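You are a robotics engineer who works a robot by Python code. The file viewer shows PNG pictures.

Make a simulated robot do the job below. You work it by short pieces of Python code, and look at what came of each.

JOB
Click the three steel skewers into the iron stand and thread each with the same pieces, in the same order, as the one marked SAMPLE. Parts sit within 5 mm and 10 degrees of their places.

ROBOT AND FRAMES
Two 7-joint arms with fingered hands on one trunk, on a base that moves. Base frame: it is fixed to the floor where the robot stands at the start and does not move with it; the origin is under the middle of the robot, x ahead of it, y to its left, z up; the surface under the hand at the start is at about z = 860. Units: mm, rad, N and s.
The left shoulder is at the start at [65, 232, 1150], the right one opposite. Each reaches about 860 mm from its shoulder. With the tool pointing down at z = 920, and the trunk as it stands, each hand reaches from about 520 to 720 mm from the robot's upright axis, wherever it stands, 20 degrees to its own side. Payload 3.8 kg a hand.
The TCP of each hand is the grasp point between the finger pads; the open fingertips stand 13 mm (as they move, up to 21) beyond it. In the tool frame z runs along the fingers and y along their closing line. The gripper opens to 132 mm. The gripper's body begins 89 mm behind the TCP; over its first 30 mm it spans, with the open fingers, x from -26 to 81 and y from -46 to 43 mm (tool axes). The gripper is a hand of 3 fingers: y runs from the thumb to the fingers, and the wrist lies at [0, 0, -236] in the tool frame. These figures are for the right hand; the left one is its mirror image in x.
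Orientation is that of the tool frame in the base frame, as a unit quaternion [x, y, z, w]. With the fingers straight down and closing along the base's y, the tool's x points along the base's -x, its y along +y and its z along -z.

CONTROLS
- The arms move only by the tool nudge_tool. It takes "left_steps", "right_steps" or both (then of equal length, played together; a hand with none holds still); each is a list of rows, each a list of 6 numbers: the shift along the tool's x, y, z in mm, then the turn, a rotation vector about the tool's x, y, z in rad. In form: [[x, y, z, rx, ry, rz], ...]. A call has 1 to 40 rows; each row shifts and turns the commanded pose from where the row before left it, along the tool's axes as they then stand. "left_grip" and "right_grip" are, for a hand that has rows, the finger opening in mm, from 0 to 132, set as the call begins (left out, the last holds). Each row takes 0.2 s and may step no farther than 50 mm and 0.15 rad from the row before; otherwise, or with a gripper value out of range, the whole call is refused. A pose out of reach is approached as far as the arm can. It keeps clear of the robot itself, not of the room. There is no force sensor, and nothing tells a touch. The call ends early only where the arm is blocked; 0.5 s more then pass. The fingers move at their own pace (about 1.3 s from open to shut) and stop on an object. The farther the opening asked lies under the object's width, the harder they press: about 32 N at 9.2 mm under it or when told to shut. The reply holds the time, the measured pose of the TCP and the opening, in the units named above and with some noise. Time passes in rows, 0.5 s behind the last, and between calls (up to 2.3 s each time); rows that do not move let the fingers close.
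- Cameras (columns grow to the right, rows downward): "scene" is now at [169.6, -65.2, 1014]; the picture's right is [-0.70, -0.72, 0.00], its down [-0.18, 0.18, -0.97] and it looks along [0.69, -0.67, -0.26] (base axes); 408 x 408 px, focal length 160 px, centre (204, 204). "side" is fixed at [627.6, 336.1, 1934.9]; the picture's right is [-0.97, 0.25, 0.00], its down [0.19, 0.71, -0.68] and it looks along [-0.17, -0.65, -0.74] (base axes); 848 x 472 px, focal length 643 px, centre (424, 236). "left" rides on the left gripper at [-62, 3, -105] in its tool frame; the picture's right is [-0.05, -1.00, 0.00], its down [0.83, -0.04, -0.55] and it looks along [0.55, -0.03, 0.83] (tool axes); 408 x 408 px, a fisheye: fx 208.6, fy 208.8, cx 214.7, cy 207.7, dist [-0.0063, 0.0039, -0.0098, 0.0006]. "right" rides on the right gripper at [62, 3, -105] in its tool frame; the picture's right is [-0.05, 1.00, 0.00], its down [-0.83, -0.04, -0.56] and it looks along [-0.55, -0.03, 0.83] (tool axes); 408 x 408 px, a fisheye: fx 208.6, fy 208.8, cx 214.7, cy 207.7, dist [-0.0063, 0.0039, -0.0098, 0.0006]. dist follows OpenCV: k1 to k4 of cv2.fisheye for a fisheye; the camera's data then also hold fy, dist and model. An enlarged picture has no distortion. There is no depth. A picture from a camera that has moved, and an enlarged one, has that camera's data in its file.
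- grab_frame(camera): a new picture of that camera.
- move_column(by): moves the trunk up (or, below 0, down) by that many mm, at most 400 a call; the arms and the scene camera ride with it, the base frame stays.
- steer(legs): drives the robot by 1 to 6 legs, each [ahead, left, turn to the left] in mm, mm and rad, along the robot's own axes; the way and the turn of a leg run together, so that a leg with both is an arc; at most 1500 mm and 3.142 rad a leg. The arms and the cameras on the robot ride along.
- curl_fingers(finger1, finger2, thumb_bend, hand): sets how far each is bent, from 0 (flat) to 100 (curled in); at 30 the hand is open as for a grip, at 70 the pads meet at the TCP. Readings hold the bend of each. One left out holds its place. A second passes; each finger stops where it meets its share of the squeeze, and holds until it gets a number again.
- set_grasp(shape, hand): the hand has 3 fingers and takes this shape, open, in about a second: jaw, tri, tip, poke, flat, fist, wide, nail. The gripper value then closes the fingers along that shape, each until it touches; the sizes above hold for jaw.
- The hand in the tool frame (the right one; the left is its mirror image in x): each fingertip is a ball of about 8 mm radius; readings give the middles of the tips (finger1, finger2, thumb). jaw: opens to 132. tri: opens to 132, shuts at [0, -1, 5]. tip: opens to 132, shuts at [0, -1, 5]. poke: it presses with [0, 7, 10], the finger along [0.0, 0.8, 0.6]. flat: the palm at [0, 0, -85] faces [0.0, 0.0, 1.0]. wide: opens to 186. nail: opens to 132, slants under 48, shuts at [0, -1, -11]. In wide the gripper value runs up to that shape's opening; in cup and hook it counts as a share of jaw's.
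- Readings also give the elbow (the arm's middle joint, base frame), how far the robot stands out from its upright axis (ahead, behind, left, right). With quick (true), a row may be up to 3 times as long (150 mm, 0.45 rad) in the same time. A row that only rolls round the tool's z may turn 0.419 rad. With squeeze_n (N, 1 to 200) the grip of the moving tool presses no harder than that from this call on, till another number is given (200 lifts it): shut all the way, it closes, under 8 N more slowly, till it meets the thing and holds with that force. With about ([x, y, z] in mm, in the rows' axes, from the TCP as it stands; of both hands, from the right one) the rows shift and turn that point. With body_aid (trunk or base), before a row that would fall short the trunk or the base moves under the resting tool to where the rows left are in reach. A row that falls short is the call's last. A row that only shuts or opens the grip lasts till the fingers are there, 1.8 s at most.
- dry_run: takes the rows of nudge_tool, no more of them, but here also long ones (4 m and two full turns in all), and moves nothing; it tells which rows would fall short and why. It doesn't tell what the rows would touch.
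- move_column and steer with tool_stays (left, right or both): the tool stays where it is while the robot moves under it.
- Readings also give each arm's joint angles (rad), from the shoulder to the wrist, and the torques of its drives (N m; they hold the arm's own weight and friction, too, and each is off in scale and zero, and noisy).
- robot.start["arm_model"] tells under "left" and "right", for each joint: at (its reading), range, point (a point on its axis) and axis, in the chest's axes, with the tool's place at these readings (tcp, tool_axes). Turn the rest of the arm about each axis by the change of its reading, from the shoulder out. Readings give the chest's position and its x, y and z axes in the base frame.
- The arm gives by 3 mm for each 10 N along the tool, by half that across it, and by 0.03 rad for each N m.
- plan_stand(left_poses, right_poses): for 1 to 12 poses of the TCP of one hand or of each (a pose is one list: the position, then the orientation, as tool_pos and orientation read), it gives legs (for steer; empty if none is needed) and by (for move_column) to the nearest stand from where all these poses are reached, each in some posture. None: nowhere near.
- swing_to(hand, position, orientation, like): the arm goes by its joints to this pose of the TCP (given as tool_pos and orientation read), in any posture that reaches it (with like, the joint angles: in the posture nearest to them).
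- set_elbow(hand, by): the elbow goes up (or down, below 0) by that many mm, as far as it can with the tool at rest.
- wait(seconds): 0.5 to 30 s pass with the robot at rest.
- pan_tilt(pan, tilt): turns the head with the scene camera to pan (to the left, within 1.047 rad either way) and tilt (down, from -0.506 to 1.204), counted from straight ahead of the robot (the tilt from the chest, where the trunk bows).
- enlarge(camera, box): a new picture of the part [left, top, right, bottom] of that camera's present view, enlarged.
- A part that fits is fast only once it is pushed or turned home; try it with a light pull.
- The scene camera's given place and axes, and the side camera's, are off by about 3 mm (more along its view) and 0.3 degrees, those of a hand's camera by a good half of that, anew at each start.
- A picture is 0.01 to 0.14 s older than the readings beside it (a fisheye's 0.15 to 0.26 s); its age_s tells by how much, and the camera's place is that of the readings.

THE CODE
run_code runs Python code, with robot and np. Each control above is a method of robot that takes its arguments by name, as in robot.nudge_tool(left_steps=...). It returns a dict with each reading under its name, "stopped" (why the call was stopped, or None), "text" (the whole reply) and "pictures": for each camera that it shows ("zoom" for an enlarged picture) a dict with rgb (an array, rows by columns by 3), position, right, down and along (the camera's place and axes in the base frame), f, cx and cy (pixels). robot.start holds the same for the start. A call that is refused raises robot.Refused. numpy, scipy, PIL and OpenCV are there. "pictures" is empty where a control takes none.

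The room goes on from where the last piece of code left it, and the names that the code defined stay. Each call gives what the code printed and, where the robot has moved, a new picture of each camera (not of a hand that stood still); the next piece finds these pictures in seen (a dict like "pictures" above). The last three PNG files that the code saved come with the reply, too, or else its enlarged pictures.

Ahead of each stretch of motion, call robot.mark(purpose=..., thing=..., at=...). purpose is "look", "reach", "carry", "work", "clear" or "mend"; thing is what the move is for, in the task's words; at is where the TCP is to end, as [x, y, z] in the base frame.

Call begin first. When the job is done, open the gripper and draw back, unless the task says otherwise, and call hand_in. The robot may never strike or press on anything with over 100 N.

Request:
begin()

```text
The code runs in /workdir/runs/start0.
time: 0.0
left_tool_pos: [431.6, -79.5, 1106.6]
left_orientation: [0.0, 1.0, 0.0, 0.0]
left_finger_gap: 131.9
left_shape: jaw
left_bend: [30.0, 30.0, 30.0]
left_fingertips: [[-11.7, 73.8, 4.9], [12.1, 74.5, 4.6], [-0.1, -75.2, 4.3]]
left_joint angles: [2.517, 0.543, -1.576, 1.368, -0.932, 1.543, -0.264]
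left_joint torques: [10.97, 5.25, 7.83, -3.15, -0.11, 0.0, 0.0]
left_elbow: [332.3, 198.6, 1331.6]
right_tool_pos: [298.1, -323.6, 1103.3]
right_orientation: [0.0, 1.0, 0.0, 0.0]
right_finger_gap: 131.9
right_shape: jaw
right_bend: [30.0, 30.0, 30.0]
right_fingertips: [[12.1, 73.6, 5.6], [-11.9, 74.2, 4.4], [-0.1, -74.2, 4.7]]
right_joint angles: [0.869, 2.136, 0.005, 2.206, -0.833, 1.658, 2.351]
right_joint torques: [4.01, 8.3, 4.72, -3.85, 0.07, 0.02, -0.15]
right_elbow: [75.1, -513.8, 1297.0]
trunk travel left (down, up): [-425.0, 57.0]
robot x, y, heading: [2.5, 1.7, 0.001]
stands out: [520.0, 280.0, 295.0, 594.0]
chest position: [22.1, 0.4, 1127.0]
chest axes: [[0.9395, 0.0, -0.3425], [0.0, 1.0, 0.0], [0.3425, 0.0, 0.9395]]
head pan, tilt: [-0.773, 0.258]
at 0 s; pictures: scene, right, left, side
```

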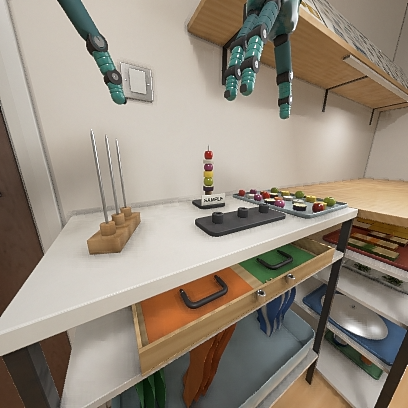

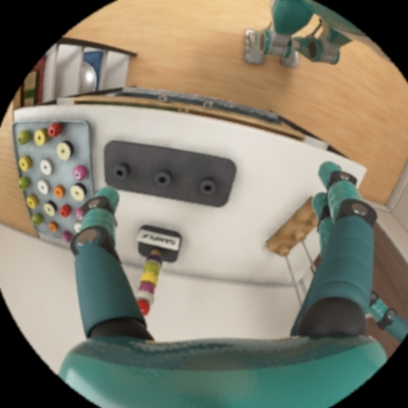

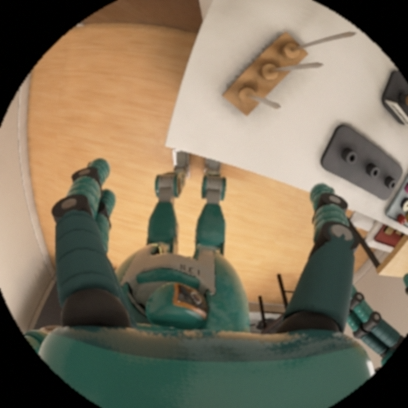

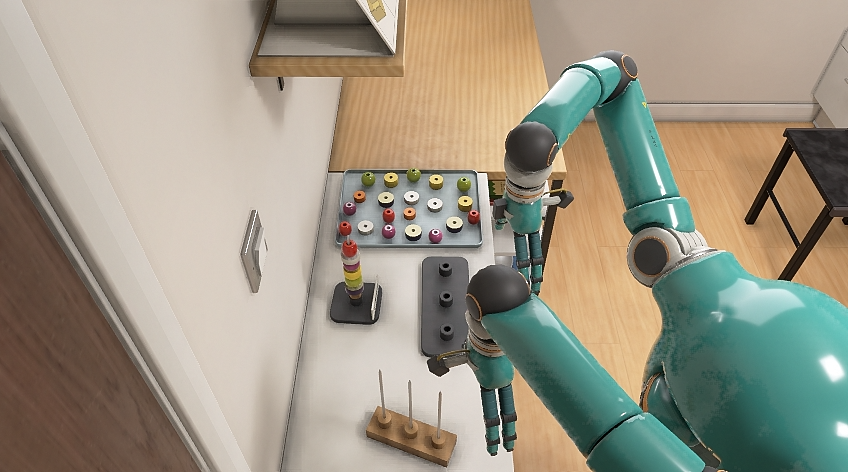

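```python
import pprint
s=robot.start
print({k:v for k,v in s.items() if k not in('pictures','text')})
for k,p in s['pictures'].items():
    print(k,{a:b for a,b in p.items() if a!='rgb'})
r1=robot.enlarge(camera='side',box=[325,160,495,260])
r2=robot.enlarge(camera='side',box=[315,225,485,365])
r3=robot.enlarge(camera='side',box=[350,355,480,472])
for r in (r1,r2,r3):
    p=r['pictures']['zoom']; print(p['rgb'].shape,{a:b for a,b in p.items() if a!='rgb'})
```

```text
{'stopped': None, 'time': 0.0, 'left_tool_pos': [431.6, -79.5, 1106.6], 'left_orientation': [0.0, 1.0, 0.0, 0.0], 'left_finger_gap': 131.9, 'left_shape': 'jaw', 'left_bend': [30.0, 30.0, 30.0], 'left_fingertips': [[-11.7, 73.8, 4.9], [12.1, 74.5, 4.6], [-0.1, -75.2, 4.3]], 'left_joint angles': [2.517, 0.543, -1.576, 1.368, -0.932, 1.543, -0.264], 'left_joint torques': [10.97, 5.25, 7.83, -3.15, -0.11, 0.0, 0.0], 'left_elbow': [332.3, 198.6, 1331.6], 'right_tool_pos': [298.1, -323.6, 1103.3], 'right_orientation': [0.0, 1.0, 0.0, 0.0], 'right_finger_gap': 131.9, 'right_shape': 'jaw', 'right_bend': [30.0, 30.0, 30.0], 'right_fingertips': [[12.1, 73.6, 5.6], [-11.9, 74.2, 4.4], [-0.1, -74.2, 4.7]], 'right_joint angles': [0.869, 2.136, 0.005, 2.206, -0.833, 1.658, 2.351], 'right_joint torques': [4.01, 8.3, 4.72, -3.85, 0.07, 0.02, -0.15], 'right_elbow': [75.1, -513.8, 1297.0], 'trunk travel left (down, up)': [-425.0, 57.0], 'robot x, y, heading': [2.5, 1.7, 0.001], 'stands out': [520.0, 280.0, 295.0, 594.0], 'chest position': [22.1, 0.4, 1127.0], 'chest axes': [[0.9395, 0.0, -0.3425], [0.0, 1.0, 0.0], [0.3425, 0.0, 0.9395]], 'head pan, tilt': [-0.773, 0.258], 'arm_model': {'left': {'at': [2.51659, 0.54227, -1.57568, 1.36781, -0.93201, 1.54252, -0.26442], 'range': [[-1.15192, 2.96706], [-0.40143, 2.56563], [-2.56563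, 2.56563], [0.03491, 2.51327], [-2.86234, 2.86234], [-2.00713, 2.00713], [-3.00197, 3.00197]], 'point': [[20.0, 173.9, 0.0], [31.9, 232.0, 35.3], [86.9, 231.7, 114.9], [219.3, 201.8, 297.6], [259.3, 115.7, 328.2], [311.1, -79.5, 341.2], [330.0, -79.6, 289.5]], 'axis': [[0.0, -0.9553, -0.2955], [-0.811, -0.1729, 0.559], [-0.568, 0.0034, -0.823], [0.8103, 0.1777, -0.5585], [-0.2559, 0.9646, -0.0644], [0.9064, 0.2626, 0.331], [-0.3433, 0.0009, 0.9392]], 'slides': [False, False, False, False, False, False, False], 'tcp': [392.2, -79.7, 119.2], 'tool_axes': [[-0.9392, -0.0013, -0.3432], [-0.0009, 1.0, -0.0013], [0.3433, -0.0009, -0.9392]]}, 'right': {'at': [0.86952, 2.13541, 0.00559, 2.20679, -0.8327, 1.65841, 2.35148], 'range': [[-1.15192, 2.96706], [-0.40143, 2.56563], [-2.56563, 2.56563], [0.03491, 2.51327], [-2.86234, 2.86234], [-2.00713, 2.00713], [-3.00197, 3.00197]], 'point': [[20.0, -173.9, 0.0], [35.6, -240.8, 6.9], [16.3, -325.1, 50.1], [-9.9, -515.2, 172.5], [57.1, -465.2, 226.9], [185.5, -323.2, 292.5], [204.3, -323.2, 240.9]], 'axis': [[0.0, -0.9553, 0.2955], [-0.6452, -0.2258, -0.7299], [-0.1998, -0.8722, 0.4464], [-0.741, 0.4326, 0.5136], [0.6345, 0.7016, 0.3243], [-0.6614, 0.7099, -0.2421], [0.343, -0.0008, -0.9393]], 'slides': [False, False, False, False, False, False, False], 'tcp': [266.5, -323.4, 70.5], 'tool_axes': [[-0.9393, -0.0007, -0.343], [-0.0004, 1.0, -0.0009], [0.343, -0.0008, -0.9393]]}}}
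scene {'position': array([ 169.6,  -65.2, 1014. ]), 'right': array([-0.6978, -0.7163,  0.    ]), 'down': array([-0.1832,  0.1784, -0.9668]), 'along': array([ 0.6925, -0.6746, -0.2557]), 'f': 160.2, 'cx': 204.0, 'cy': 204.0, 'age_s': 0.019}
right {'position': array([ 234.7, -319.8, 1208.3]), 'right': array([ 0.051 ,  0.9987, -0.002 ]), 'down': array([ 0.8301, -0.0413,  0.5561]), 'along': array([ 0.5553, -0.03  , -0.8311]), 'f': 208.6, 'cx': 214.7, 'cy': 207.7, 'fy': 208.8, 'dist': array([-0.0063,  0.0039, -0.0098,  0.0006]), 'model': 'fisheye', 'age_s': 0.25}
left {'position': array([ 494.1,  -76.4, 1210.9]), 'right': array([ 0.0518, -0.9987,  0.0014]), 'down': array([-0.8308, -0.0423,  0.5551]), 'along': array([-0.5542, -0.0299, -0.8318]), 'f': 208.6, 'cx': 214.7, 'cy': 207.7, 'fy': 208.8, 'dist': array([-0.0063,  0.0039, -0.0098,  0.0006]), 'model': 'fisheye', 'age_s': 0.184}
side {'position': array([ 627.6,  336.1, 1934.9]), 'right': array([-0.9673,  0.2535,  0.    ]), 'down': array([ 0.1867,  0.7125, -0.6764]), 'along': array([-0.1715, -0.6543, -0.7365]), 'f': 643.2, 'cx': 424.0, 'cy': 236.0, 'age_s': 0.022}
(472, 848, 3) {'position': array([ 627.6,  336.1, 1934.9]), 'right': array([-0.9673,  0.2535,  0.    ]), 'down': array([ 0.1867,  0.7125, -0.6764]), 'along': array([-0.1715, -0.6543, -0.7365]), 'f': 3036.1, 'cx': 490.1, 'cy': 358.7, 'age_s': 0.022}
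(472, 848, 3) {'position': array([ 627.6,  336.1, 1934.9]), 'right': array([-0.9673,  0.2535,  0.    ]), 'down': array([ 0.1867,  0.7125, -0.6764]), 'along': array([-0.1715, -0.6543, -0.7365]), 'f': 2168.6, 'cx': 504.9, 'cy': 37.1, 'age_s': 0.022}
(472, 848, 3) {'position': array([ 627.6,  336.1, 1934.9]), 'right': array([-0.9673,  0.2535,  0.    ]), 'down': array([ 0.1867,  0.7125, -0.6764]), 'along': array([-0.1715, -0.6543, -0.7365]), 'f': 2595.0, 'cx': 460.3, 'cy': -480.1, 'age_s': 0.022}
at 0 s; pictures: 002_zoom.png, 003_zoom.png, 004_zoom.png
```

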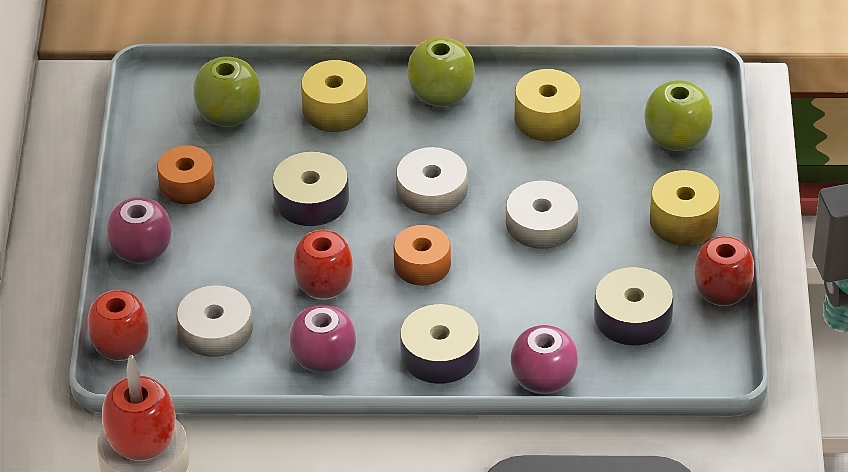

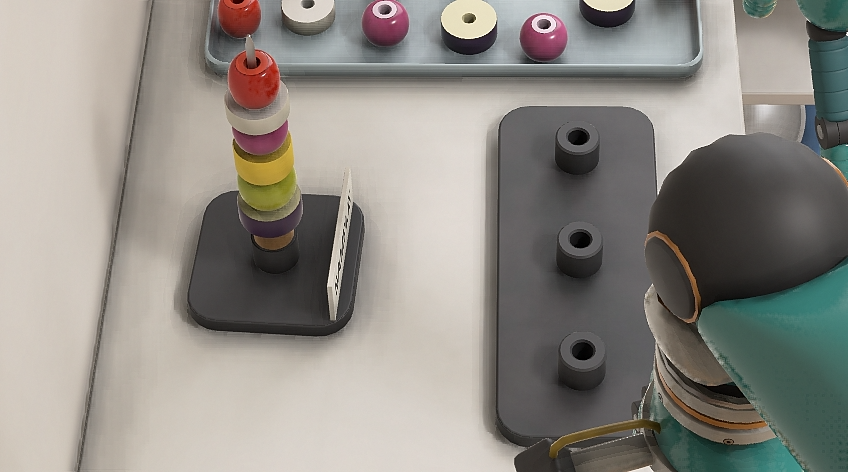

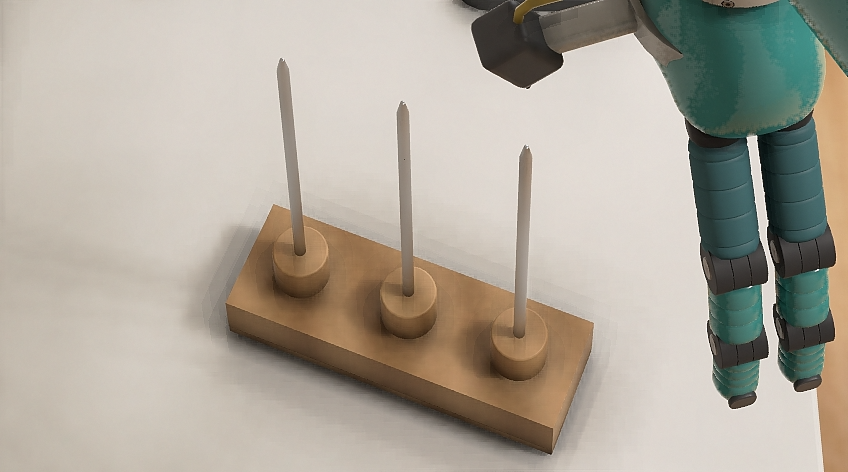

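```python
Z={'side_tray':r1['pictures']['zoom'],'side_stand':r2['pictures']['zoom'],'side_rack':r3['pictures']['zoom']}
Z['sc_sample']=robot.enlarge(camera='scene',box=[174,140,244,212])['pictures']['zoom']
Z['sc_stand']=robot.enlarge(camera='scene',box=[190,170,290,245])['pictures']['zoom']
Z['sc_rack']=robot.enlarge(camera='scene',box=[50,120,190,260])['pictures']['zoom']
```

```text
at 0 s; pictures: 005_zoom.png, 006_zoom.png, 007_zoom.png
```

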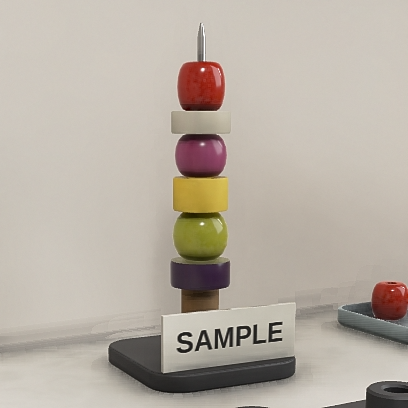

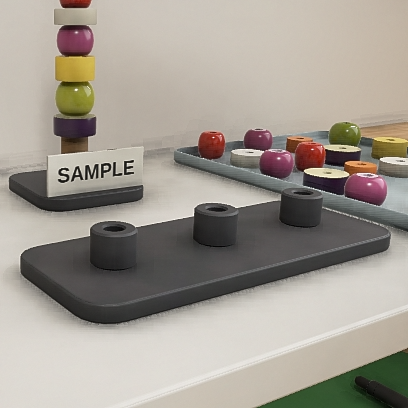

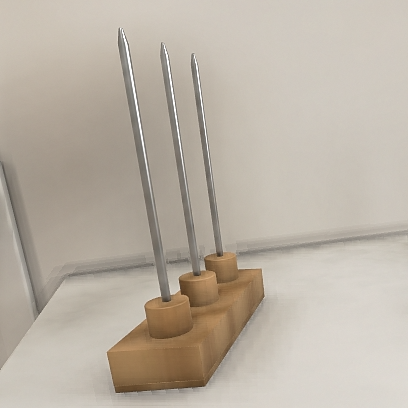

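```python
Z['side_samp']=robot.enlarge(camera='side',box=[320,260,400,325])['pictures']['zoom']
Z['sc_samp2']=robot.enlarge(camera='scene',box=[190,175,230,215])['pictures']['zoom']
Z['r_samp']=robot.enlarge(camera='right',box=[110,215,210,325])['pictures']['zoom']
```

```text
at 0 s; pictures: 008_zoom.png, 009_zoom.png, 010_zoom.png
```

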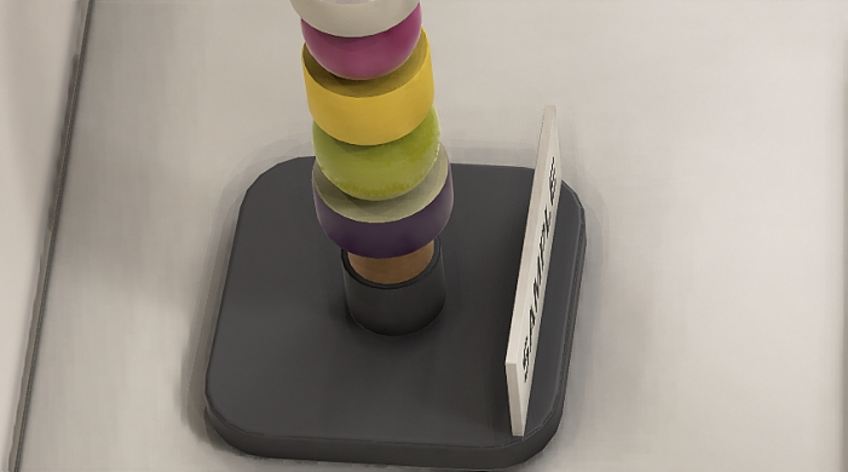

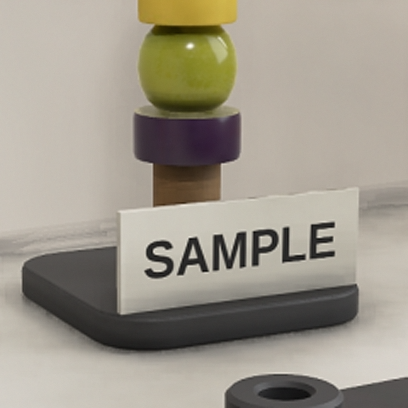

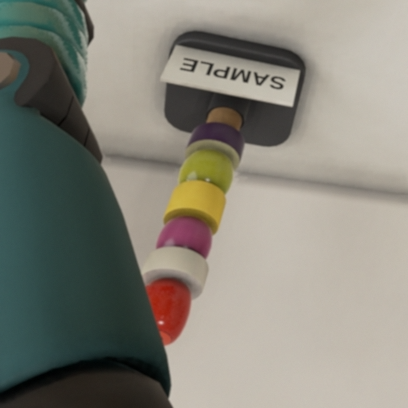

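```python
Z['l_rack']=robot.enlarge(camera='left',box=[215,10,365,130])['pictures']['zoom']
Z['r_stand']=robot.enlarge(camera='right',box=[95,120,245,230])['pictures']['zoom']
Z['r_tray']=robot.enlarge(camera='right',box=[5,110,125,260])['pictures']['zoom']
for k,p in Z.items(): print(k,p['rgb'].shape,{a:b for a,b in p.items() if a!='rgb'})
```

```text
side_tray (472, 848, 3) {'position': array([ 627.6,  336.1, 1934.9]), 'right': array([-0.9673,  0.2535,  0.    ]), 'down': array([ 0.1867,  0.7125, -0.6764]), 'along': array([-0.1715, -0.6543, -0.7365]), 'f': 3036.1, 'cx': 490.1, 'cy': 358.7, 'age_s': 0.022}
side_stand (472, 848, 3) {'position': array([ 627.6,  336.1, 1934.9]), 'right': array([-0.9673,  0.2535,  0.    ]), 'down': array([ 0.1867,  0.7125, -0.6764]), 'along': array([-0.1715, -0.6543, -0.7365]), 'f': 2168.6, 'cx': 504.9, 'cy': 37.1, 'age_s': 0.022}
side_rack (472, 848, 3) {'position': array([ 627.6,  336.1, 1934.9]), 'right': array([-0.9673,  0.2535,  0.    ]), 'down': array([ 0.1867,  0.7125, -0.6764]), 'along': array([-0.1715, -0.6543, -0.7365]), 'f': 2595.0, 'cx': 460.3, 'cy': -480.1, 'age_s': 0.022}
sc_sample (408, 408, 3) {'position': array([ 169.6,  -65.2, 1014. ]), 'right': array([-0.6978, -0.7163,  0.    ]), 'down': array([-0.1832,  0.1784, -0.9668]), 'along': array([ 0.6925, -0.6746, -0.2557]), 'f': 907.9, 'cx': 175.7, 'cy': 362.7, 'age_s': 0.019}
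sc_stand (408, 408, 3) {'position': array([ 169.6,  -65.2, 1014. ]), 'right': array([-0.6978, -0.7163,  0.    ]), 'down': array([-0.1832,  0.1784, -0.9668]), 'along': array([ 0.6925, -0.6746, -0.2557]), 'f': 653.7, 'cx': 57.1, 'cy': 189.7, 'age_s': 0.019}
sc_rack (408, 408, 3) {'position': array([ 169.6,  -65.2, 1014. ]), 'right': array([-0.6978, -0.7163,  0.    ]), 'down': array([-0.1832,  0.1784, -0.9668]), 'along': array([ 0.6925, -0.6746, -0.2557]), 'f': 466.9, 'cx': 448.8, 'cy': 244.8, 'age_s': 0.019}
side_samp (472, 848, 3) {'position': array([ 627.6,  336.1, 1934.9]), 'right': array([-0.9673,  0.2535,  0.    ]), 'down': array([ 0.1867,  0.7125, -0.6764]), 'along': array([-0.1715, -0.6543, -0.7365]), 'f': 4670.9, 'cx': 888.7, 'cy': -174.3, 'age_s': 0.022}
sc_samp2 (408, 408, 3) {'position': array([ 169.6,  -65.2, 1014. ]), 'right': array([-0.6978, -0.7163,  0.    ]), 'down': array([-0.1832,  0.1784, -0.9668]), 'along': array([ 0.6925, -0.6746, -0.2557]), 'f': 1634.2, 'cx': 142.8, 'cy': 295.8, 'age_s': 0.019}
r_samp (408, 408, 3) {'position': array([ 234.7, -319.8, 1208.3]), 'right': array([ 0.051 ,  0.9987, -0.002 ]), 'down': array([ 0.8301, -0.0413,  0.5561]), 'along': array([ 0.5553, -0.03  , -0.8311]), 'f': 610.3, 'cx': 402.6, 'cy': -21.4, 'age_s': 0.25}
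l_rack (408, 408, 3) {'position': array([ 494.1,  -76.4, 1210.9]), 'right': array([ 0.0518, -0.9987,  0.0014]), 'down': array([-0.8308, -0.0423,  0.5551]), 'along': array([-0.5542, -0.0299, -0.8318]), 'f': 190.4, 'cx': -0.4, 'cy': 408.0, 'age_s': 0.184}
r_stand (408, 408, 3) {'position': array([ 234.7, -319.8, 1208.3]), 'right': array([ 0.051 ,  0.9987, -0.002 ]), 'down': array([ 0.8301, -0.0413,  0.5561]), 'along': array([ 0.5553, -0.03  , -0.8311]), 'f': 477.7, 'cx': 333.4, 'cy': 297.0, 'age_s': 0.25}
r_tray (408, 408, 3) {'position': array([ 234.7, -319.8, 1208.3]), 'right': array([ 0.051 ,  0.9987, -0.002 ]), 'down': array([ 0.8301, -0.0413,  0.5561]), 'along': array([ 0.5553, -0.03  , -0.8311]), 'f': 158.9, 'cx': 340.7, 'cy': 340.7, 'age_s': 0.25}
at 0 s; pictures: 011_zoom.png, 012_zoom.png, 013_zoom.png
```

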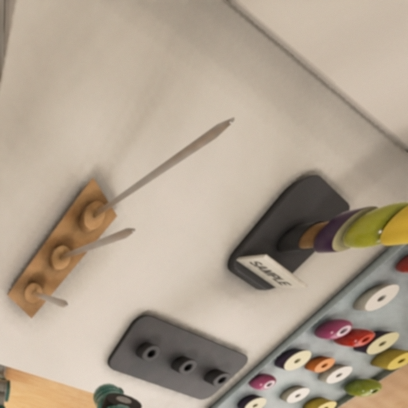

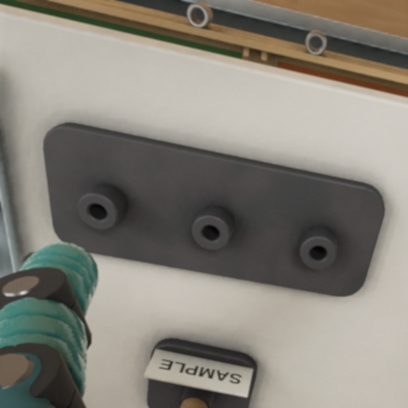

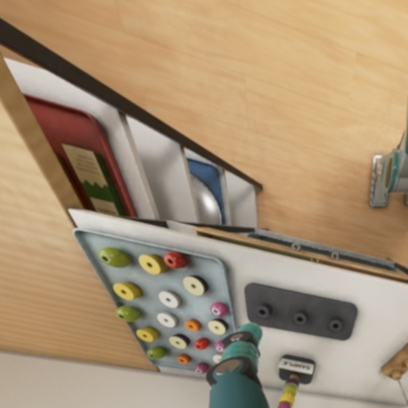

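```python
import cv2
from PIL import Image, ImageDraw
from scipy.spatial.transform import Rotation as Rot
from scipy.optimize import least_squares
np.set_printoptions(precision=2,suppress=True,linewidth=160)
def camR(p): return np.array([p['right'],p['down'],p['along']],float).T
def ray(p,u,v):
    x=(u-p['cx'])/p['f']; y=(v-p['cy'])/p.get('fy',p['f'])
    if p.get('model')=='fisheye':
        k=p['dist']; rd=np.hypot(x,y); th=rd
        for _ in range(20):
            th=rd/(1+k[0]*th**2+k[1]*th**4+k[2]*th**6+k[3]*th**8)
        d=np.array([np.sin(th)*x/max(rd,1e-9),np.sin(th)*y/max(rd,1e-9),np.cos(th)])
    else: d=np.array([x,y,1.]); d/=np.linalg.norm(d)
    d=camR(p)@d
    return np.array(p['position'],float),d/np.linalg.norm(d)
def proj(p,X):
    X=np.atleast_2d(np.array(X,float))
    c=(X-p['position'])@camR(p)
    if p.get('model')=='fisheye':
        k=p['dist']; r=np.hypot(c[:,0],c[:,1]); th=np.arctan2(r,c[:,2])
        rd=th*(1+k[0]*th**2+k[1]*th**4+k[2]*th**6+k[3]*th**8)
        o=np.c_[p['cx']+p['f']*rd*c[:,0]/r,p['cy']+p['fy']*rd*c[:,1]/r]
    else: o=np.c_[p['cx']+p['f']*c[:,0]/c[:,2],p['cy']+p['f']*c[:,1]/c[:,2]]
    return o[0] if len(o)==1 else o
def onz(p,u,v,z):
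    o,d=ray(p,u,v); return o+d*(z-o[2])/d[2]
def tri(obs):
    A=np.zeros((3,3));b=np.zeros(3);R=[]
    for p,u,v in obs:
        o,d=ray(p,u,v);M=np.eye(3)-np.outer(d,d);A+=M;b+=M@o;R.append((o,M))
    X=np.linalg.solve(A,b)
    return X,np.array([np.linalg.norm(M@(X-o)) for o,M in R])
obs={
'tipA':[('side_rack',526,146),('sc_rack',121,28),('l_rack',67,305)],
'tipB':[('side_rack',403,102),('sc_rack',163,43),('l_rack',134,230)],
'tipC':[('side_rack',282,59),('sc_rack',193,53),('l_rack',234,119)],
'baseA':[('side_rack',520,334),('sc_rack',166,300)],
'baseB':[('side_rack',408,292),('sc_rack',197,274)],
'baseC':[('side_rack',300,252),('sc_rack',220,255)],
'S1':[('side_stand',583,350),('sc_stand',114,228),('r_stand',318,252),('l_rack',151,353)],
'S2':[('side_stand',580,239),('sc_stand',216,208),('r_stand',211,232),('l_rack',187,367)],
'S3':[('side_stand',578,136),('sc_stand',302,192),('r_stand',97,211),('l_rack',222,379)],
'stip':[('side_stand',249,35),('sc_sample',201.5,23)],
}
for k,o in obs.items():
    X,e=tri([(Z[n],u,v) for n,u,v in o]); print(k,X,e)
```

```text
tipA [ 481.6 -126.1 1061. ] [0.61 1.8  2.1 ]
tipB [ 521.82 -155.58 1061.11] [0.74 1.66 2.15]
tipC [ 562.15 -185.02 1061.72] [0.56 1.53 1.95]
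baseA [ 481.06 -126.02  907.85] [1.9 1.9]
baseB [ 521.71 -155.84  907.99] [1.8 1.8]
baseC [ 561.85 -185.24  907.89] [1.79 1.79]
S1 [ 404.75 -339.8   893.89] [1.26 1.89 1.06 3.24]
S2 [ 384.29 -415.9   894.48] [1.55 2.03 1.33 3.66]
S3 [ 364.26 -493.51  894.45] [2.18 2.03 1.31 3.73]
stip [ 560.5  -467.78 1070.39] [0.73 0.73]
at 0 s; pictures: none, as the robot has not moved
```

```python
def zoom(cam,box): return robot.enlarge(camera=cam,box=[float(b) for b in box])['pictures']['zoom']
Z['sc_tray1']=zoom('scene',[228,170,296,238])
Z['sc_tray2']=zoom('scene',[284,170,352,238])
Z['sc_rack2']=zoom('scene',[80,195,148,263])
P=robot.start['pictures']
for n in('sc_tray1','sc_tray2','sc_rack2'): print(n,{a:b for a,b in Z[n].items() if a in('f','cx','cy')})
# table edges from the side camera
for nm,u,v in [('front-far',487,173),('front-near',513,470),('back-far',328,172),('back-near',282,470)]:
    print(nm,onz(P['side'],u,v,860))
print('shelf wall corner',tri([(P['side'],251,76),(P['scene'],187,28)]))
print('switch',tri([(P['side'],254,250),(P['scene'],137,82)]))
```

```text
sc_tray1 {'f': 961.3, 'cx': -144.0, 'cy': 204.0}
sc_tray2 {'f': 961.3, 'cx': -480.0, 'cy': 204.0}
sc_rack2 {'f': 961.3, 'cx': 744.0, 'cy': 54.0}
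front-far [ 171.29 -785.32  860.  ]
front-near [367.87 -57.74 860.  ]
back-far [ 554.19 -889.52  860.  ]
back-near [ 747.91 -157.33  860.  ]
shelf wall corner (array([ 664.87, -471.02, 1425.76]), array([0.8, 0.8]))
switch (array([ 708.94, -311.03, 1245.2 ]), array([0.74, 0.74]))
at 0 s; pictures: 014_zoom.png, 015_zoom.png, 016_zoom.png
```

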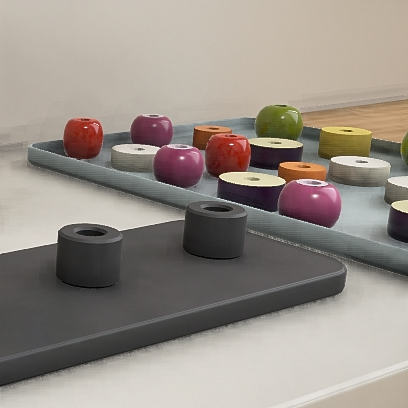

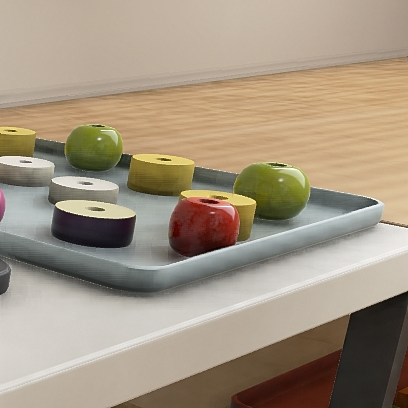

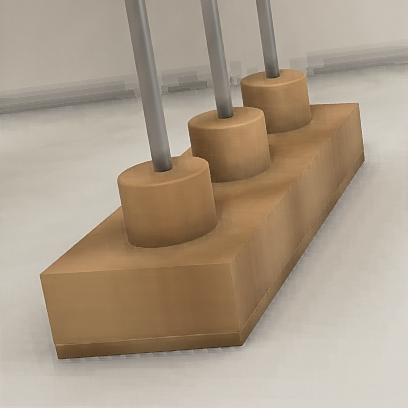

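```python
print('shelf front corner',onz(P['side'],404,76,1426))
Z['side_trayL']=zoom('side',[300,165,441.3,243.7])
Z['side_trayR']=zoom('side',[380,168,521.3,246.7])
Z['side_sock']=zoom('side',[375,260,516.3,338.7])
for n in('side_trayL','side_trayR','side_sock'): print(n,{a:b for a,b in Z[n].items() if a in('f','cx','cy')})
```

```text
shelf front corner [ 459.35 -415.66 1426.  ]
side_trayL {'f': 3857.8, 'cx': 744.0, 'cy': 425.8}
side_trayR {'f': 3857.8, 'cx': 264.2, 'cy': 407.8}
side_sock {'f': 3857.8, 'cx': 294.2, 'cy': -143.9}
at 0 s; pictures: 017_zoom.png, 018_zoom.png, 019_zoom.png
```

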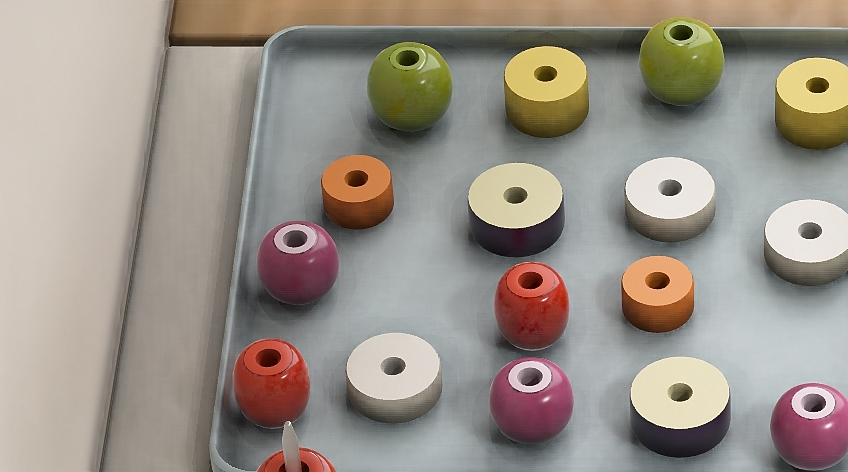

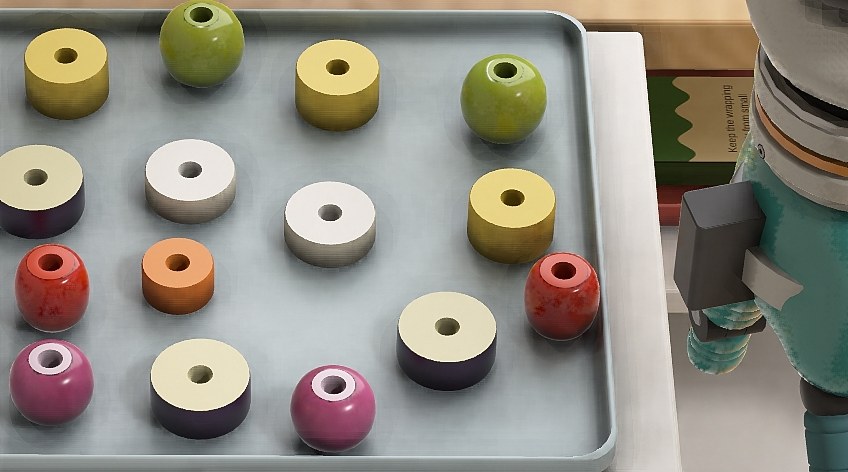

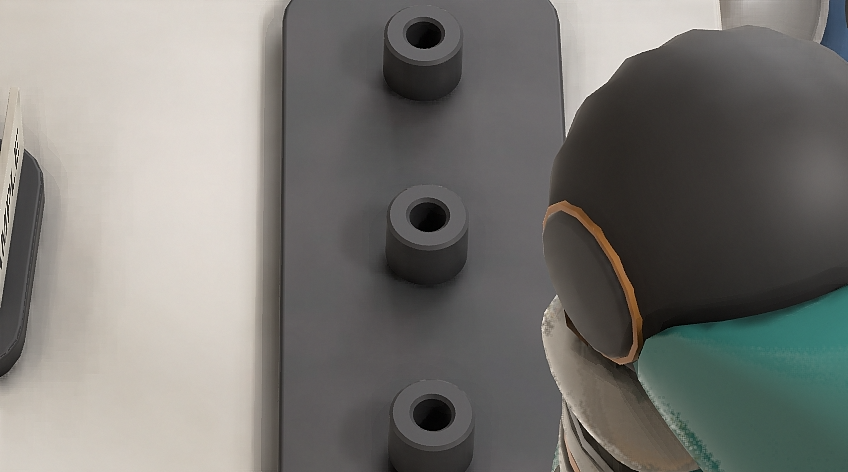

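```python
Z['r_sock1']=zoom('right',[150,145,222,217])
Z['r_sock3']=zoom('right',[105,140,177,212])
Z['r_tray2']=zoom('right',[35,130,100,230])
for n in('r_sock1','r_sock3','r_tray2'): print(n,{a:b for a,b in Z[n].items() if a in('f','cx','cy')})
```

```text
r_sock1 {'f': 1111.4, 'cx': 367.8, 'cy': 356.6}
r_sock3 {'f': 962.6, 'cx': 583.9, 'cy': 372.9}
r_tray2 {'f': 584.3, 'cx': 756.6, 'cy': 321.9}
at 0 s; pictures: 020_zoom.png, 021_zoom.png, 022_zoom.png
```

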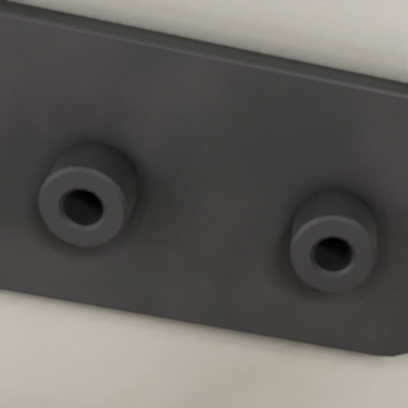

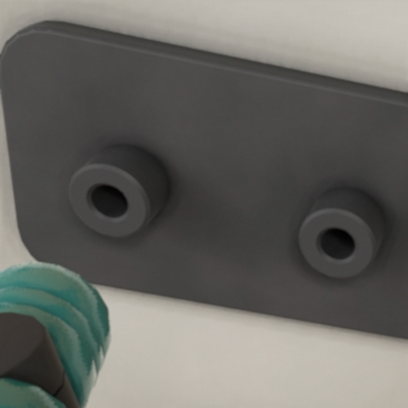

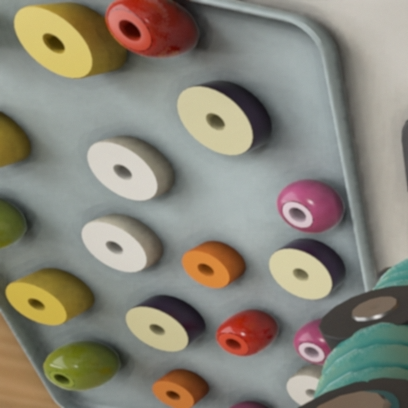

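```python
Z['l_rack2']=zoom('left',[218,25,312,119])
Z['side_rack2']=zoom('side',[345,393,486.3,471.7])
Z['r_rack']=zoom('right',[262,190,342,300])
for n in('l_rack2','side_rack2','r_rack'): print(n,{a:b for a,b in Z[n].items() if a in('f','cx','cy')})
```

```text
l_rack2 {'f': 437.9, 'cx': 38.5, 'cy': 606.2}
side_rack2 {'f': 3857.8, 'cx': 474.1, 'cy': -941.6}
r_rack {'f': 626.2, 'cx': -108.0, 'cy': 61.0}
at 0 s; pictures: 023_zoom.png, 024_zoom.png, 025_zoom.png
```

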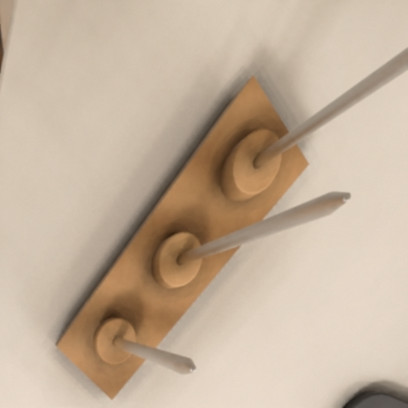

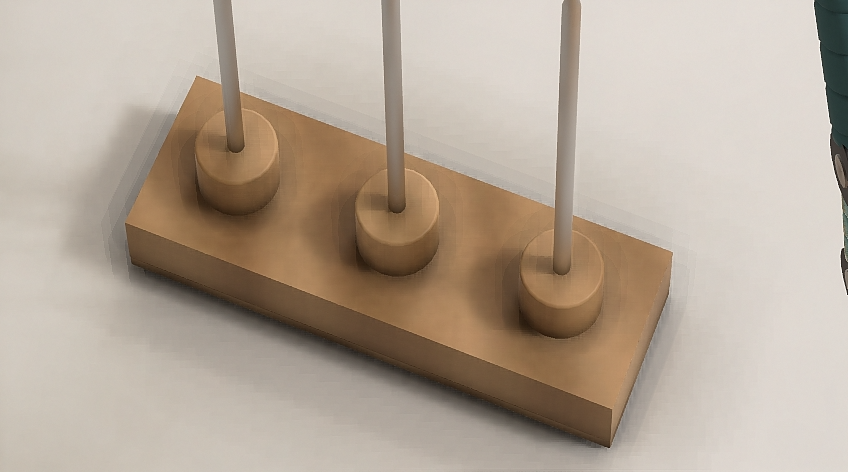

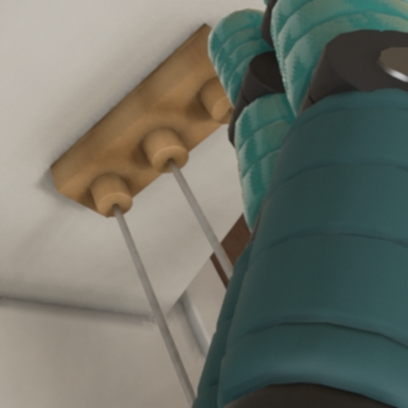

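```python
OBS={
'tipA':[('side_rack',526,146),('sc_rack',121,28),('l_rack2',194,367)],
'tipB':[('side_rack',403,102),('sc_rack',163,43),('l_rack2',350,196)],
'tipC':[('side_rack',282,59),('sc_rack',193,53),('l_rack',234,119)],
'baseA':[('side_rack2',562,268),('sc_rack2',163,168),('l_rack2',118,342)],
'baseB':[('side_rack2',397,206),('sc_rack2',225.5,115),('l_rack2',182,259),('r_rack',171,164)],
'baseC':[('side_rack2',236,146),('sc_rack2',273,75),('l_rack2',258,162),('r_rack',116,209)],
'S1':[('side_sock',433,412),('sc_stand',114,228),('r_sock1',332,254)],
'S2':[('side_sock',428,215),('sc_tray1',90,232),('r_sock1',81,207),('r_sock3',336,243)],
'S3':[('side_sock',424,33),('sc_tray1',216,208),('r_sock3',107,200)],
'stip':[('side_trayL',288,422),('sc_sample',201.5,23)],
'kNL':[('side_rack2',612,409),('sc_rack2',40,274),('l_rack2',57,345)],
'kNR':[('side_rack2',672,253),('sc_rack2',232,262),('l_rack2',112,399)],
'kFR':[('side_rack2',196,76),('sc_rack2',358,103),('l_rack2',310,165)],
'kFL':[('side_rack2',126,221),('l_rack2',254,76)],
'kNLb':[('side_rack2',610,446),('sc_rack2',58,358)],
'G1':[('side_trayL',408,57),('r_tray2',62,379),('sc_tray1',279,106)],
'Y1':[('side_trayL',545,73.5),('r_tray2',36,303),('sc_tray1',346,130)],
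'G2':[('side_trayL',681,32),('sc_tray2',94,126)],
'Y2':[('side_trayR',338,67),('sc_tray2',162,158)],
'G3':[('side_trayR',506,69),('sc_tray2',275,164)],
'O1':[('side_trayL',356,178),('r_tray2',173,395),('sc_tray1',212,127)],
'E1':[('side_trayL',515,195),('r_tray2',157,329),('sc_tray1',276,141)],
'W1':[('side_trayL',670,187),('r_tray2',114,247),('sc_tray1',359,160)],
'W2':[('side_trayR',329.5,212),('r_tray2',123,171),('sc_tray2',85,182)],
'Y3':[('side_trayR',512,197),('r_tray2',53,42)],
'P1':[('side_trayL',295,238),('sc_tray1',151,116)],
'R1':[('side_trayL',530,280),('r_tray2',233,343),('sc_tray1',227,136)],
'O2':[('side_trayL',657,280),('r_tray2',206,269)],
'R2':[('side_trayR',564,270),('r_tray2',130,30),('sc_tray2',208,200)],
'E2':[('side_trayR',447,326),('r_tray2',215,121),('sc_tray2',96,208)],
'R3':[('side_trayL',268,357),('sc_tray1',84,120)],
'W3':[('side_trayL',393.5,365),('sc_tray1',136,147)],
'P2':[('side_trayL',530,376),('r_tray2',312,353),('sc_tray1',179,146)],
'E3':[('side_trayL',680,392),('r_tray2',301,273),('sc_tray1',252,177)],
'P3':[('side_trayR',333,384),('r_tray2',297,213),('sc_tray1',310,182)],
}
def camof(n): return {'side':0,'sc':1,'r':2,'l':3}[n.split('_')[0]]
def adj(p,c):
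    q=dict(p); R=Rot.from_rotvec(c[3:6]).as_matrix()
    q['position']=np.array(p['position'])+c[:3]
    for k in('right','down','along'): q[k]=R@np.array(p[k])
    return q
names=list(OBS)
X0=np.array([tri([(Z[n],u,v) for n,u,v in OBS[k]])[0] for k in names])
sig=np.array([[3]*3+[.004]*3,[3]*3+[.004]*3,[1.7]*3+[.003]*3,[1.7]*3+[.003]*3])
def res(x):
    C=x[:24].reshape(4,6)*sig; X=x[24:].reshape(-1,3); r=list(x[:24])
    ZZ={n:adj(Z[n],C[camof(n)]) for n in Z}
    for i,k in enumerate(names):
        for n,u,v in OBS[k]: r+=list((proj(ZZ[n],X[i])-[u,v])/0.8)
    d=dict(zip(names,X))
    for grp in (['tipA','tipB','tipC'],['baseA','baseB','baseC'],['S1','S2','S3'],['kNL','kNR','kFR','kFL'],['G1','G2','G3'],['Y1','Y2','Y3'],['E1','E2','E3'],['W1','W2','W3'],['P1','P2','P3'],['R1','R2','R3']):
        z=np.array([d[g][2] for g in grp]); r+=list((z-z.mean())/0.2)
    r+=list((d['kNL']-d['kNLb'])[:2]/0.2)
    return np.array(r)
sol=least_squares(res,np.r_[np.zeros(24),X0.ravel()])
CAM=sol.x[:24].reshape(4,6)*sig; PT=dict(zip(names,sol.x[24:].reshape(-1,3)))
print('rms',np.sqrt(np.mean(sol.fun**2)));print(CAM[:,:3],np.degrees(CAM[:,3:]))
cov=np.linalg.inv(sol.jac.T@sol.jac); sd=np.sqrt(np.diag(cov))[24:].reshape(-1,3)
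for i,k in enumerate(names): print(k,PT[k],sd[i])
ZA={n:adj(Z[n],CAM[camof(n)]) for n in Z}
```

```text
rms 0.6446215030272563
[[ 2.81 -1.38 -1.05]
 [-3.81  3.96 -0.96]
 [ 0.77 -0.03 -0.81]
 [-0.44 -0.8   1.46]] [[ 0.06  0.07 -0.01]
 [ 0.18  0.01 -0.05]
 [-0.13  0.22 -0.01]
 [ 0.01 -0.04  0.15]]
tipA [ 482.96 -125.45 1061.35] [1.15 1.13 1.29]
tipB [ 523.1  -155.36 1061.36] [1.18 1.16 1.29]
tipC [ 563.52 -184.89 1061.43] [1.25 1.21 1.29]
baseA [ 482.71 -125.17  905.37] [1.21 1.18 1.55]
baseB [ 523.31 -154.85  905.46] [1.24 1.21 1.56]
baseC [ 563.48 -184.39  905.49] [1.29 1.24 1.56]
S1 [ 404.91 -341.57  891.59] [1.22 1.37 1.62]
S2 [ 384.39 -418.84  891.54] [1.25 1.51 1.63]
S3 [ 363.78 -496.21  891.6 ] [1.31 1.7  1.64]
stip [ 561.9  -469.18 1068.41] [1.37 1.64 1.38]
kNL [477.46 -90.54 884.84] [1.22 1.19 1.6 ]
kNR [ 447.98 -130.91  884.7 ] [1.2  1.19 1.6 ]
kFR [ 568.75 -219.52  884.8 ] [1.32 1.29 1.6 ]
kFL [ 597.98 -179.66  884.82] [1.35 1.28 1.61]
kNLb [477.32 -90.63 858.62] [1.23 1.2  1.66]
G1 [ 466.85 -815.13  893.82] [1.66 2.67 1.86]
Y1 [ 413.   -804.35  882.75] [1.63 2.67 1.89]
G2 [ 357.31 -802.1   893.77] [1.62 2.64 1.86]
Y2 [ 308.59 -769.62  882.81] [1.6  2.57 1.89]
G3 [ 247.83 -739.9   893.77] [1.59 2.47 1.85]
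O1 [ 497.79 -768.01  878.45] [1.63 2.55 1.91]
E1 [ 439.03 -742.72  878.75] [1.57 2.44 1.8 ]
W1 [ 378.77 -734.03  876.29] [1.54 2.42 1.84]
W2 [ 331.63 -696.93  876.17] [1.5  2.31 1.83]
Y3 [ 262.79 -680.79  882.77] [1.53 2.31 1.9 ]
P1 [ 528.25 -730.2   888.62] [1.62 2.42 1.77]
R1 [ 446.04 -683.52  890.45] [1.51 2.24 1.77]
O2 [ 396.37 -683.79  877.59] [1.5  2.37 2.01]
R2 [ 258.39 -630.29  890.51] [1.47 2.12 1.77]
E2 [ 305.63 -624.23  878.66] [1.44 2.09 1.8 ]
R3 [ 549.16 -668.94  890.41] [1.57 2.24 1.78]
W3 [ 503.2  -666.23  876.37] [1.53 2.23 1.83]
P2 [ 456.69 -636.14  888.69] [1.47 2.1  1.76]
E3 [ 402.15 -623.41  878.75] [1.43 2.07 1.79]
P3 [ 358.2  -597.03  888.57] [1.4  1.99 1.76]
at 0 s; pictures: none, as the robot has not moved
```

```python
AM=robot.start['arm_model']
CH_P=np.array(s['chest position']); CH_R=np.array(s['chest axes']).T
def fk(hand,q,full=False):
    m=AM[hand]; R=np.eye(3); t=np.zeros(3); pts=[]; axs=[]
    for i in range(7):
        a=np.array(m['axis'][i]); a=a/np.linalg.norm(a); p=np.array(m['point'][i])
        pts.append(R@p+t); axs.append(R@a)
        Ri=Rot.from_rotvec(a*(q[i]-m['at'][i])).as_matrix()
        t=R@(p-Ri@p)+t; R=R@Ri
    T=R@np.array(m['tcp'])+t; Rt=R@np.array(m['tool_axes']).T
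    if full: return CH_R@T+CH_P, CH_R@Rt, np.array(pts)@CH_R.T+CH_P, np.array(axs)@CH_R.T
    return CH_R@T+CH_P, CH_R@Rt
T,R,pts,axs=fk('right',s['right_joint angles'],True); print(T,R,pts,sep='\n')
print(np.linalg.norm(pts[3]-pts[1]),np.linalg.norm(pts[5]-pts[3]))
# diameters
for k,n,w in [('E1','side_trayL',96),('W1','side_trayL',91),('Y1','side_trayL',85),('G1','side_trayL',85),('P1','side_trayL',81),('R1','side_trayL',75),('O2','side_trayL',73),('baseB','side_rack2',84),('S2','side_sock',82),('S2','side_sock',39),('baseB','side_rack2',17),('E1','side_trayL',24)]:
    p=ZA[n]; print(k,w*((PT[k]-p['position'])@p['along'])/p['f'])
# tray rim (top edge ~ z 873)
rim=[onz(ZA['side_tray'],u,v,873) for u,v in [(113,58),(72,385),(130,45),(725,47),(744,62),(766,388),(90,397),(745,400)]]
print(np.array(rim))
print('rim tri',tri([(ZA['side_tray'],757,396),(ZA['sc_tray2'],142,268)]), tri([(ZA['side_tray'],738,52),(ZA['sc_tray2'],381,203)]))
try:
    import matplotlib; print(matplotlib.__version__)
except Exception as e: print(e)
```

```text
[ 296.83 -323.22 1101.94]
[[-1.  0.  0.]
 [ 0.  1. -0.]
 [-0. -0. -1.]]
[[  40.89 -173.5  1120.15]
 [  57.9  -240.4  1121.28]
 [  54.55 -324.67 1168.53]
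 [  71.83 -514.72 1292.58]
 [ 153.49 -464.82 1320.7 ]
 [ 296.78 -323.   1338.26]
 [ 296.77 -323.01 1283.34]]
323.7097152813312 299.07088618467014
E1 37.69283702600133
W1 35.88352390615725
Y1 34.295245308900206
G1 34.06598051392283
P1 31.155649509663228
R1 28.504246563494
O2 28.088917245607302
baseB 23.871103553037816
S2 27.697150931495752
S2 13.173035199126028
baseB 4.831056671448129
E1 9.423209256500332
[[ 518.41 -861.27  873.  ]
 [ 576.62 -639.29  873.  ]
 [ 508.05 -869.07  873.  ]
 [ 207.   -789.07  873.  ]
 [ 200.98 -775.41  873.  ]
 [ 261.38 -555.14  873.  ]
 [ 569.7  -629.67  873.  ]
 [ 273.27 -550.43  873.  ]]
rim tri (array([ 265.86, -553.36,  871.19]), array([0.59, 0.59])) (array([ 201.66, -785.14,  871.07]), array([0.78, 0.78]))
No module named 'matplotlib'
at 0 s; pictures: none, as the robot has not moved
```

```python
U=np.array([0.9655,-0.2607,0]);V=np.array([0.2607,0.9655,0]);UP=np.array([0,0,1.])
DIA=dict(E=37.5,W=36,Y=34,G=34,P=31,R=28.5,O=28); HT=dict(E=15.6,W=13.2,Y=19.7,G=30.7,P=25.5,R=27.3,O=15)
PIECES=[k for k in PT if len(k)==2 and k[0] in DIA]
FLOOR=863.1
def Rhand(psi,al,hand='right'):
    psi=np.radians(psi);al=np.radians(al)
    f=np.array([np.cos(psi),np.sin(psi),0]); z=f*np.sin(al)-UP*np.cos(al); x=-f*np.cos(al)-UP*np.sin(al)
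    if hand=='left': x=-x
    return np.array([x,np.cross(z,x),z]).T
rimu=(np.array([265.86,-553.36,0])@U-4, rim[1]@U+2); rimv=(rim[2]@V-2,rim[6]@V+2)
print('rim',rimu,rimv)
def clear(k,psi,al,present,extra=10):
    R=Rhand(psi,al); c=PT[k].copy(); c[2]=FLOOR+max(HT[k[0]]/2,8.5+12*np.sin(np.radians(al)))
    g=(DIA[k[0]]+extra)/2+8; best=99
    for tx,ty in((12,g),(-12,g),(0,-g)):
        for back,rad in((0,8),(10,9),(20,10)):
            p=c+R@np.array([tx,ty+np.sign(ty)*back*0.15,-back])
            for o in present:
                if o==k: continue
                dz=max(0,p[2]-PT[o][2]); dr=np.linalg.norm((p-PT[o])[:2])-DIA[o[0]]/2
                best=min(best,(np.hypot(max(dr,0),dz) if dr>0 else dr)-rad)
            dr=min(p@U-rimu[0]-5,rimu[1]-5-p@U,p@V-rimv[0]-5,rimv[1]-5-p@V); dz=max(0,p[2]-871)
            best=min(best,(np.hypot(dr,dz) if dr>0 else dz+min(dr,0)*(dz==0))-rad)
    return best
psis=np.arange(-135,61,15)
print('   '+' '.join('%4d'%p for p in psis))
for k in sorted(PIECES):
    print(k,' '.join('%4.0f'%clear(k,p,0 if k[0]=='W' else 21,PIECES) for p in psis),' uv',np.round([PT[k]@U,PT[k]@V]))
print('feet',onz(P['left'],180,160,30),onz(P['left'],212,165,30),onz(P['right'],247,45,30))
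```

```text
rim (np.float64(396.948782), np.float64(725.3947269391589)) (np.float64(-708.6397788794674), np.float64(-457.42275199919055))
   -135 -120 -105  -90  -75  -60  -45  -30  -15    0   15   30   45   60
E1    5    8    4    4    6    5   -2   -4    2    3    3    7    1   -1  uv [ 618. -603.]
E2   16    6   -2   -6  -12   -6   -1    4   10   17   16    6   -4  -13  uv [ 458. -523.]
E3   -8   -6   -5   -3   -0   -4   -6   -7   -5   -1   -7  -14   -8   -5  uv [ 551. -497.]
G1    9    3   -0   -1    2    0    2    4    3    4    6    1   -5   -5  uv [ 663. -665.]
G2   -1   -5   -3    2   -1   -0   -1   -1   -1   -1   -1   -2    0    4  uv [ 554. -681.]
G3    1   -0   -1   -0    1    4    1    1    7    4   -2   -5   -5   -5  uv [ 432. -650.]
O1    3    3    3   -6  -12  -10   -3   -5   -4   -1    5    5    5    6  uv [ 681. -612.]
O2   -7  -10   -6   -1   -3   -1    2    1    0    3    5    6   11    7  uv [ 561. -557.]
P1   -7   -7   -7   -7   -7   -0   -2   -1    1    5   -0   -3   -3   -3  uv [ 700. -567.]
P2   -1    3   -0    1    1   -3   -6   -6   -4   -5   -4   -0   -4   -4  uv [ 607. -495.]
P3   -7   -2   -5   -6   -7   -7   -7   -7   -7   -7   -6    0   -2   -4  uv [ 501. -483.]
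R1   10    5    2    0    1   -7  -12   -7   -2   -5   -4   -0   -0   -4  uv [ 609. -544.]
R2   -4  -16  -15   -6  -12   -9   -5   -0   -6   -7   -7   -7   -7   -7  uv [ 414. -541.]
R3   -7   -7   -7  -12  -13   -3    2    2    3    2   -2   -2  -15  -17  uv [ 705. -503.]
W1    2   -1    1    1   -1    2   -3   -2    0   -3   -1    0    2    2  uv [ 557. -610.]
W2    2    2    0    3   10    9   11   16   17   15   13    6    2    2  uv [ 502. -586.]
W3   -5  -13  -13   -9  -14  -10   -1    8   11    9    1   -4   -5   -2  uv [ 660. -512.]
Y1   -9   -8   -2   -4   -5   -0    2   -0   -1   -0    2    2   -6   -9  uv [ 608. -669.]
Y2   -2   -0    0    3    9   12    8    5    4    5    8    3    4   -1  uv [ 499. -663.]
Y3   -2   -3   -3   -3   -2    1   -4  -11  -10   -2   -5   -7   -7   -7  uv [ 431. -589.]
feet [ 42.62 108.66  30.  ] [ 17.1  -86.39  30.  ] [   6.   -140.82   30.  ]
at 0 s; pictures: none, as the robot has not moved
```

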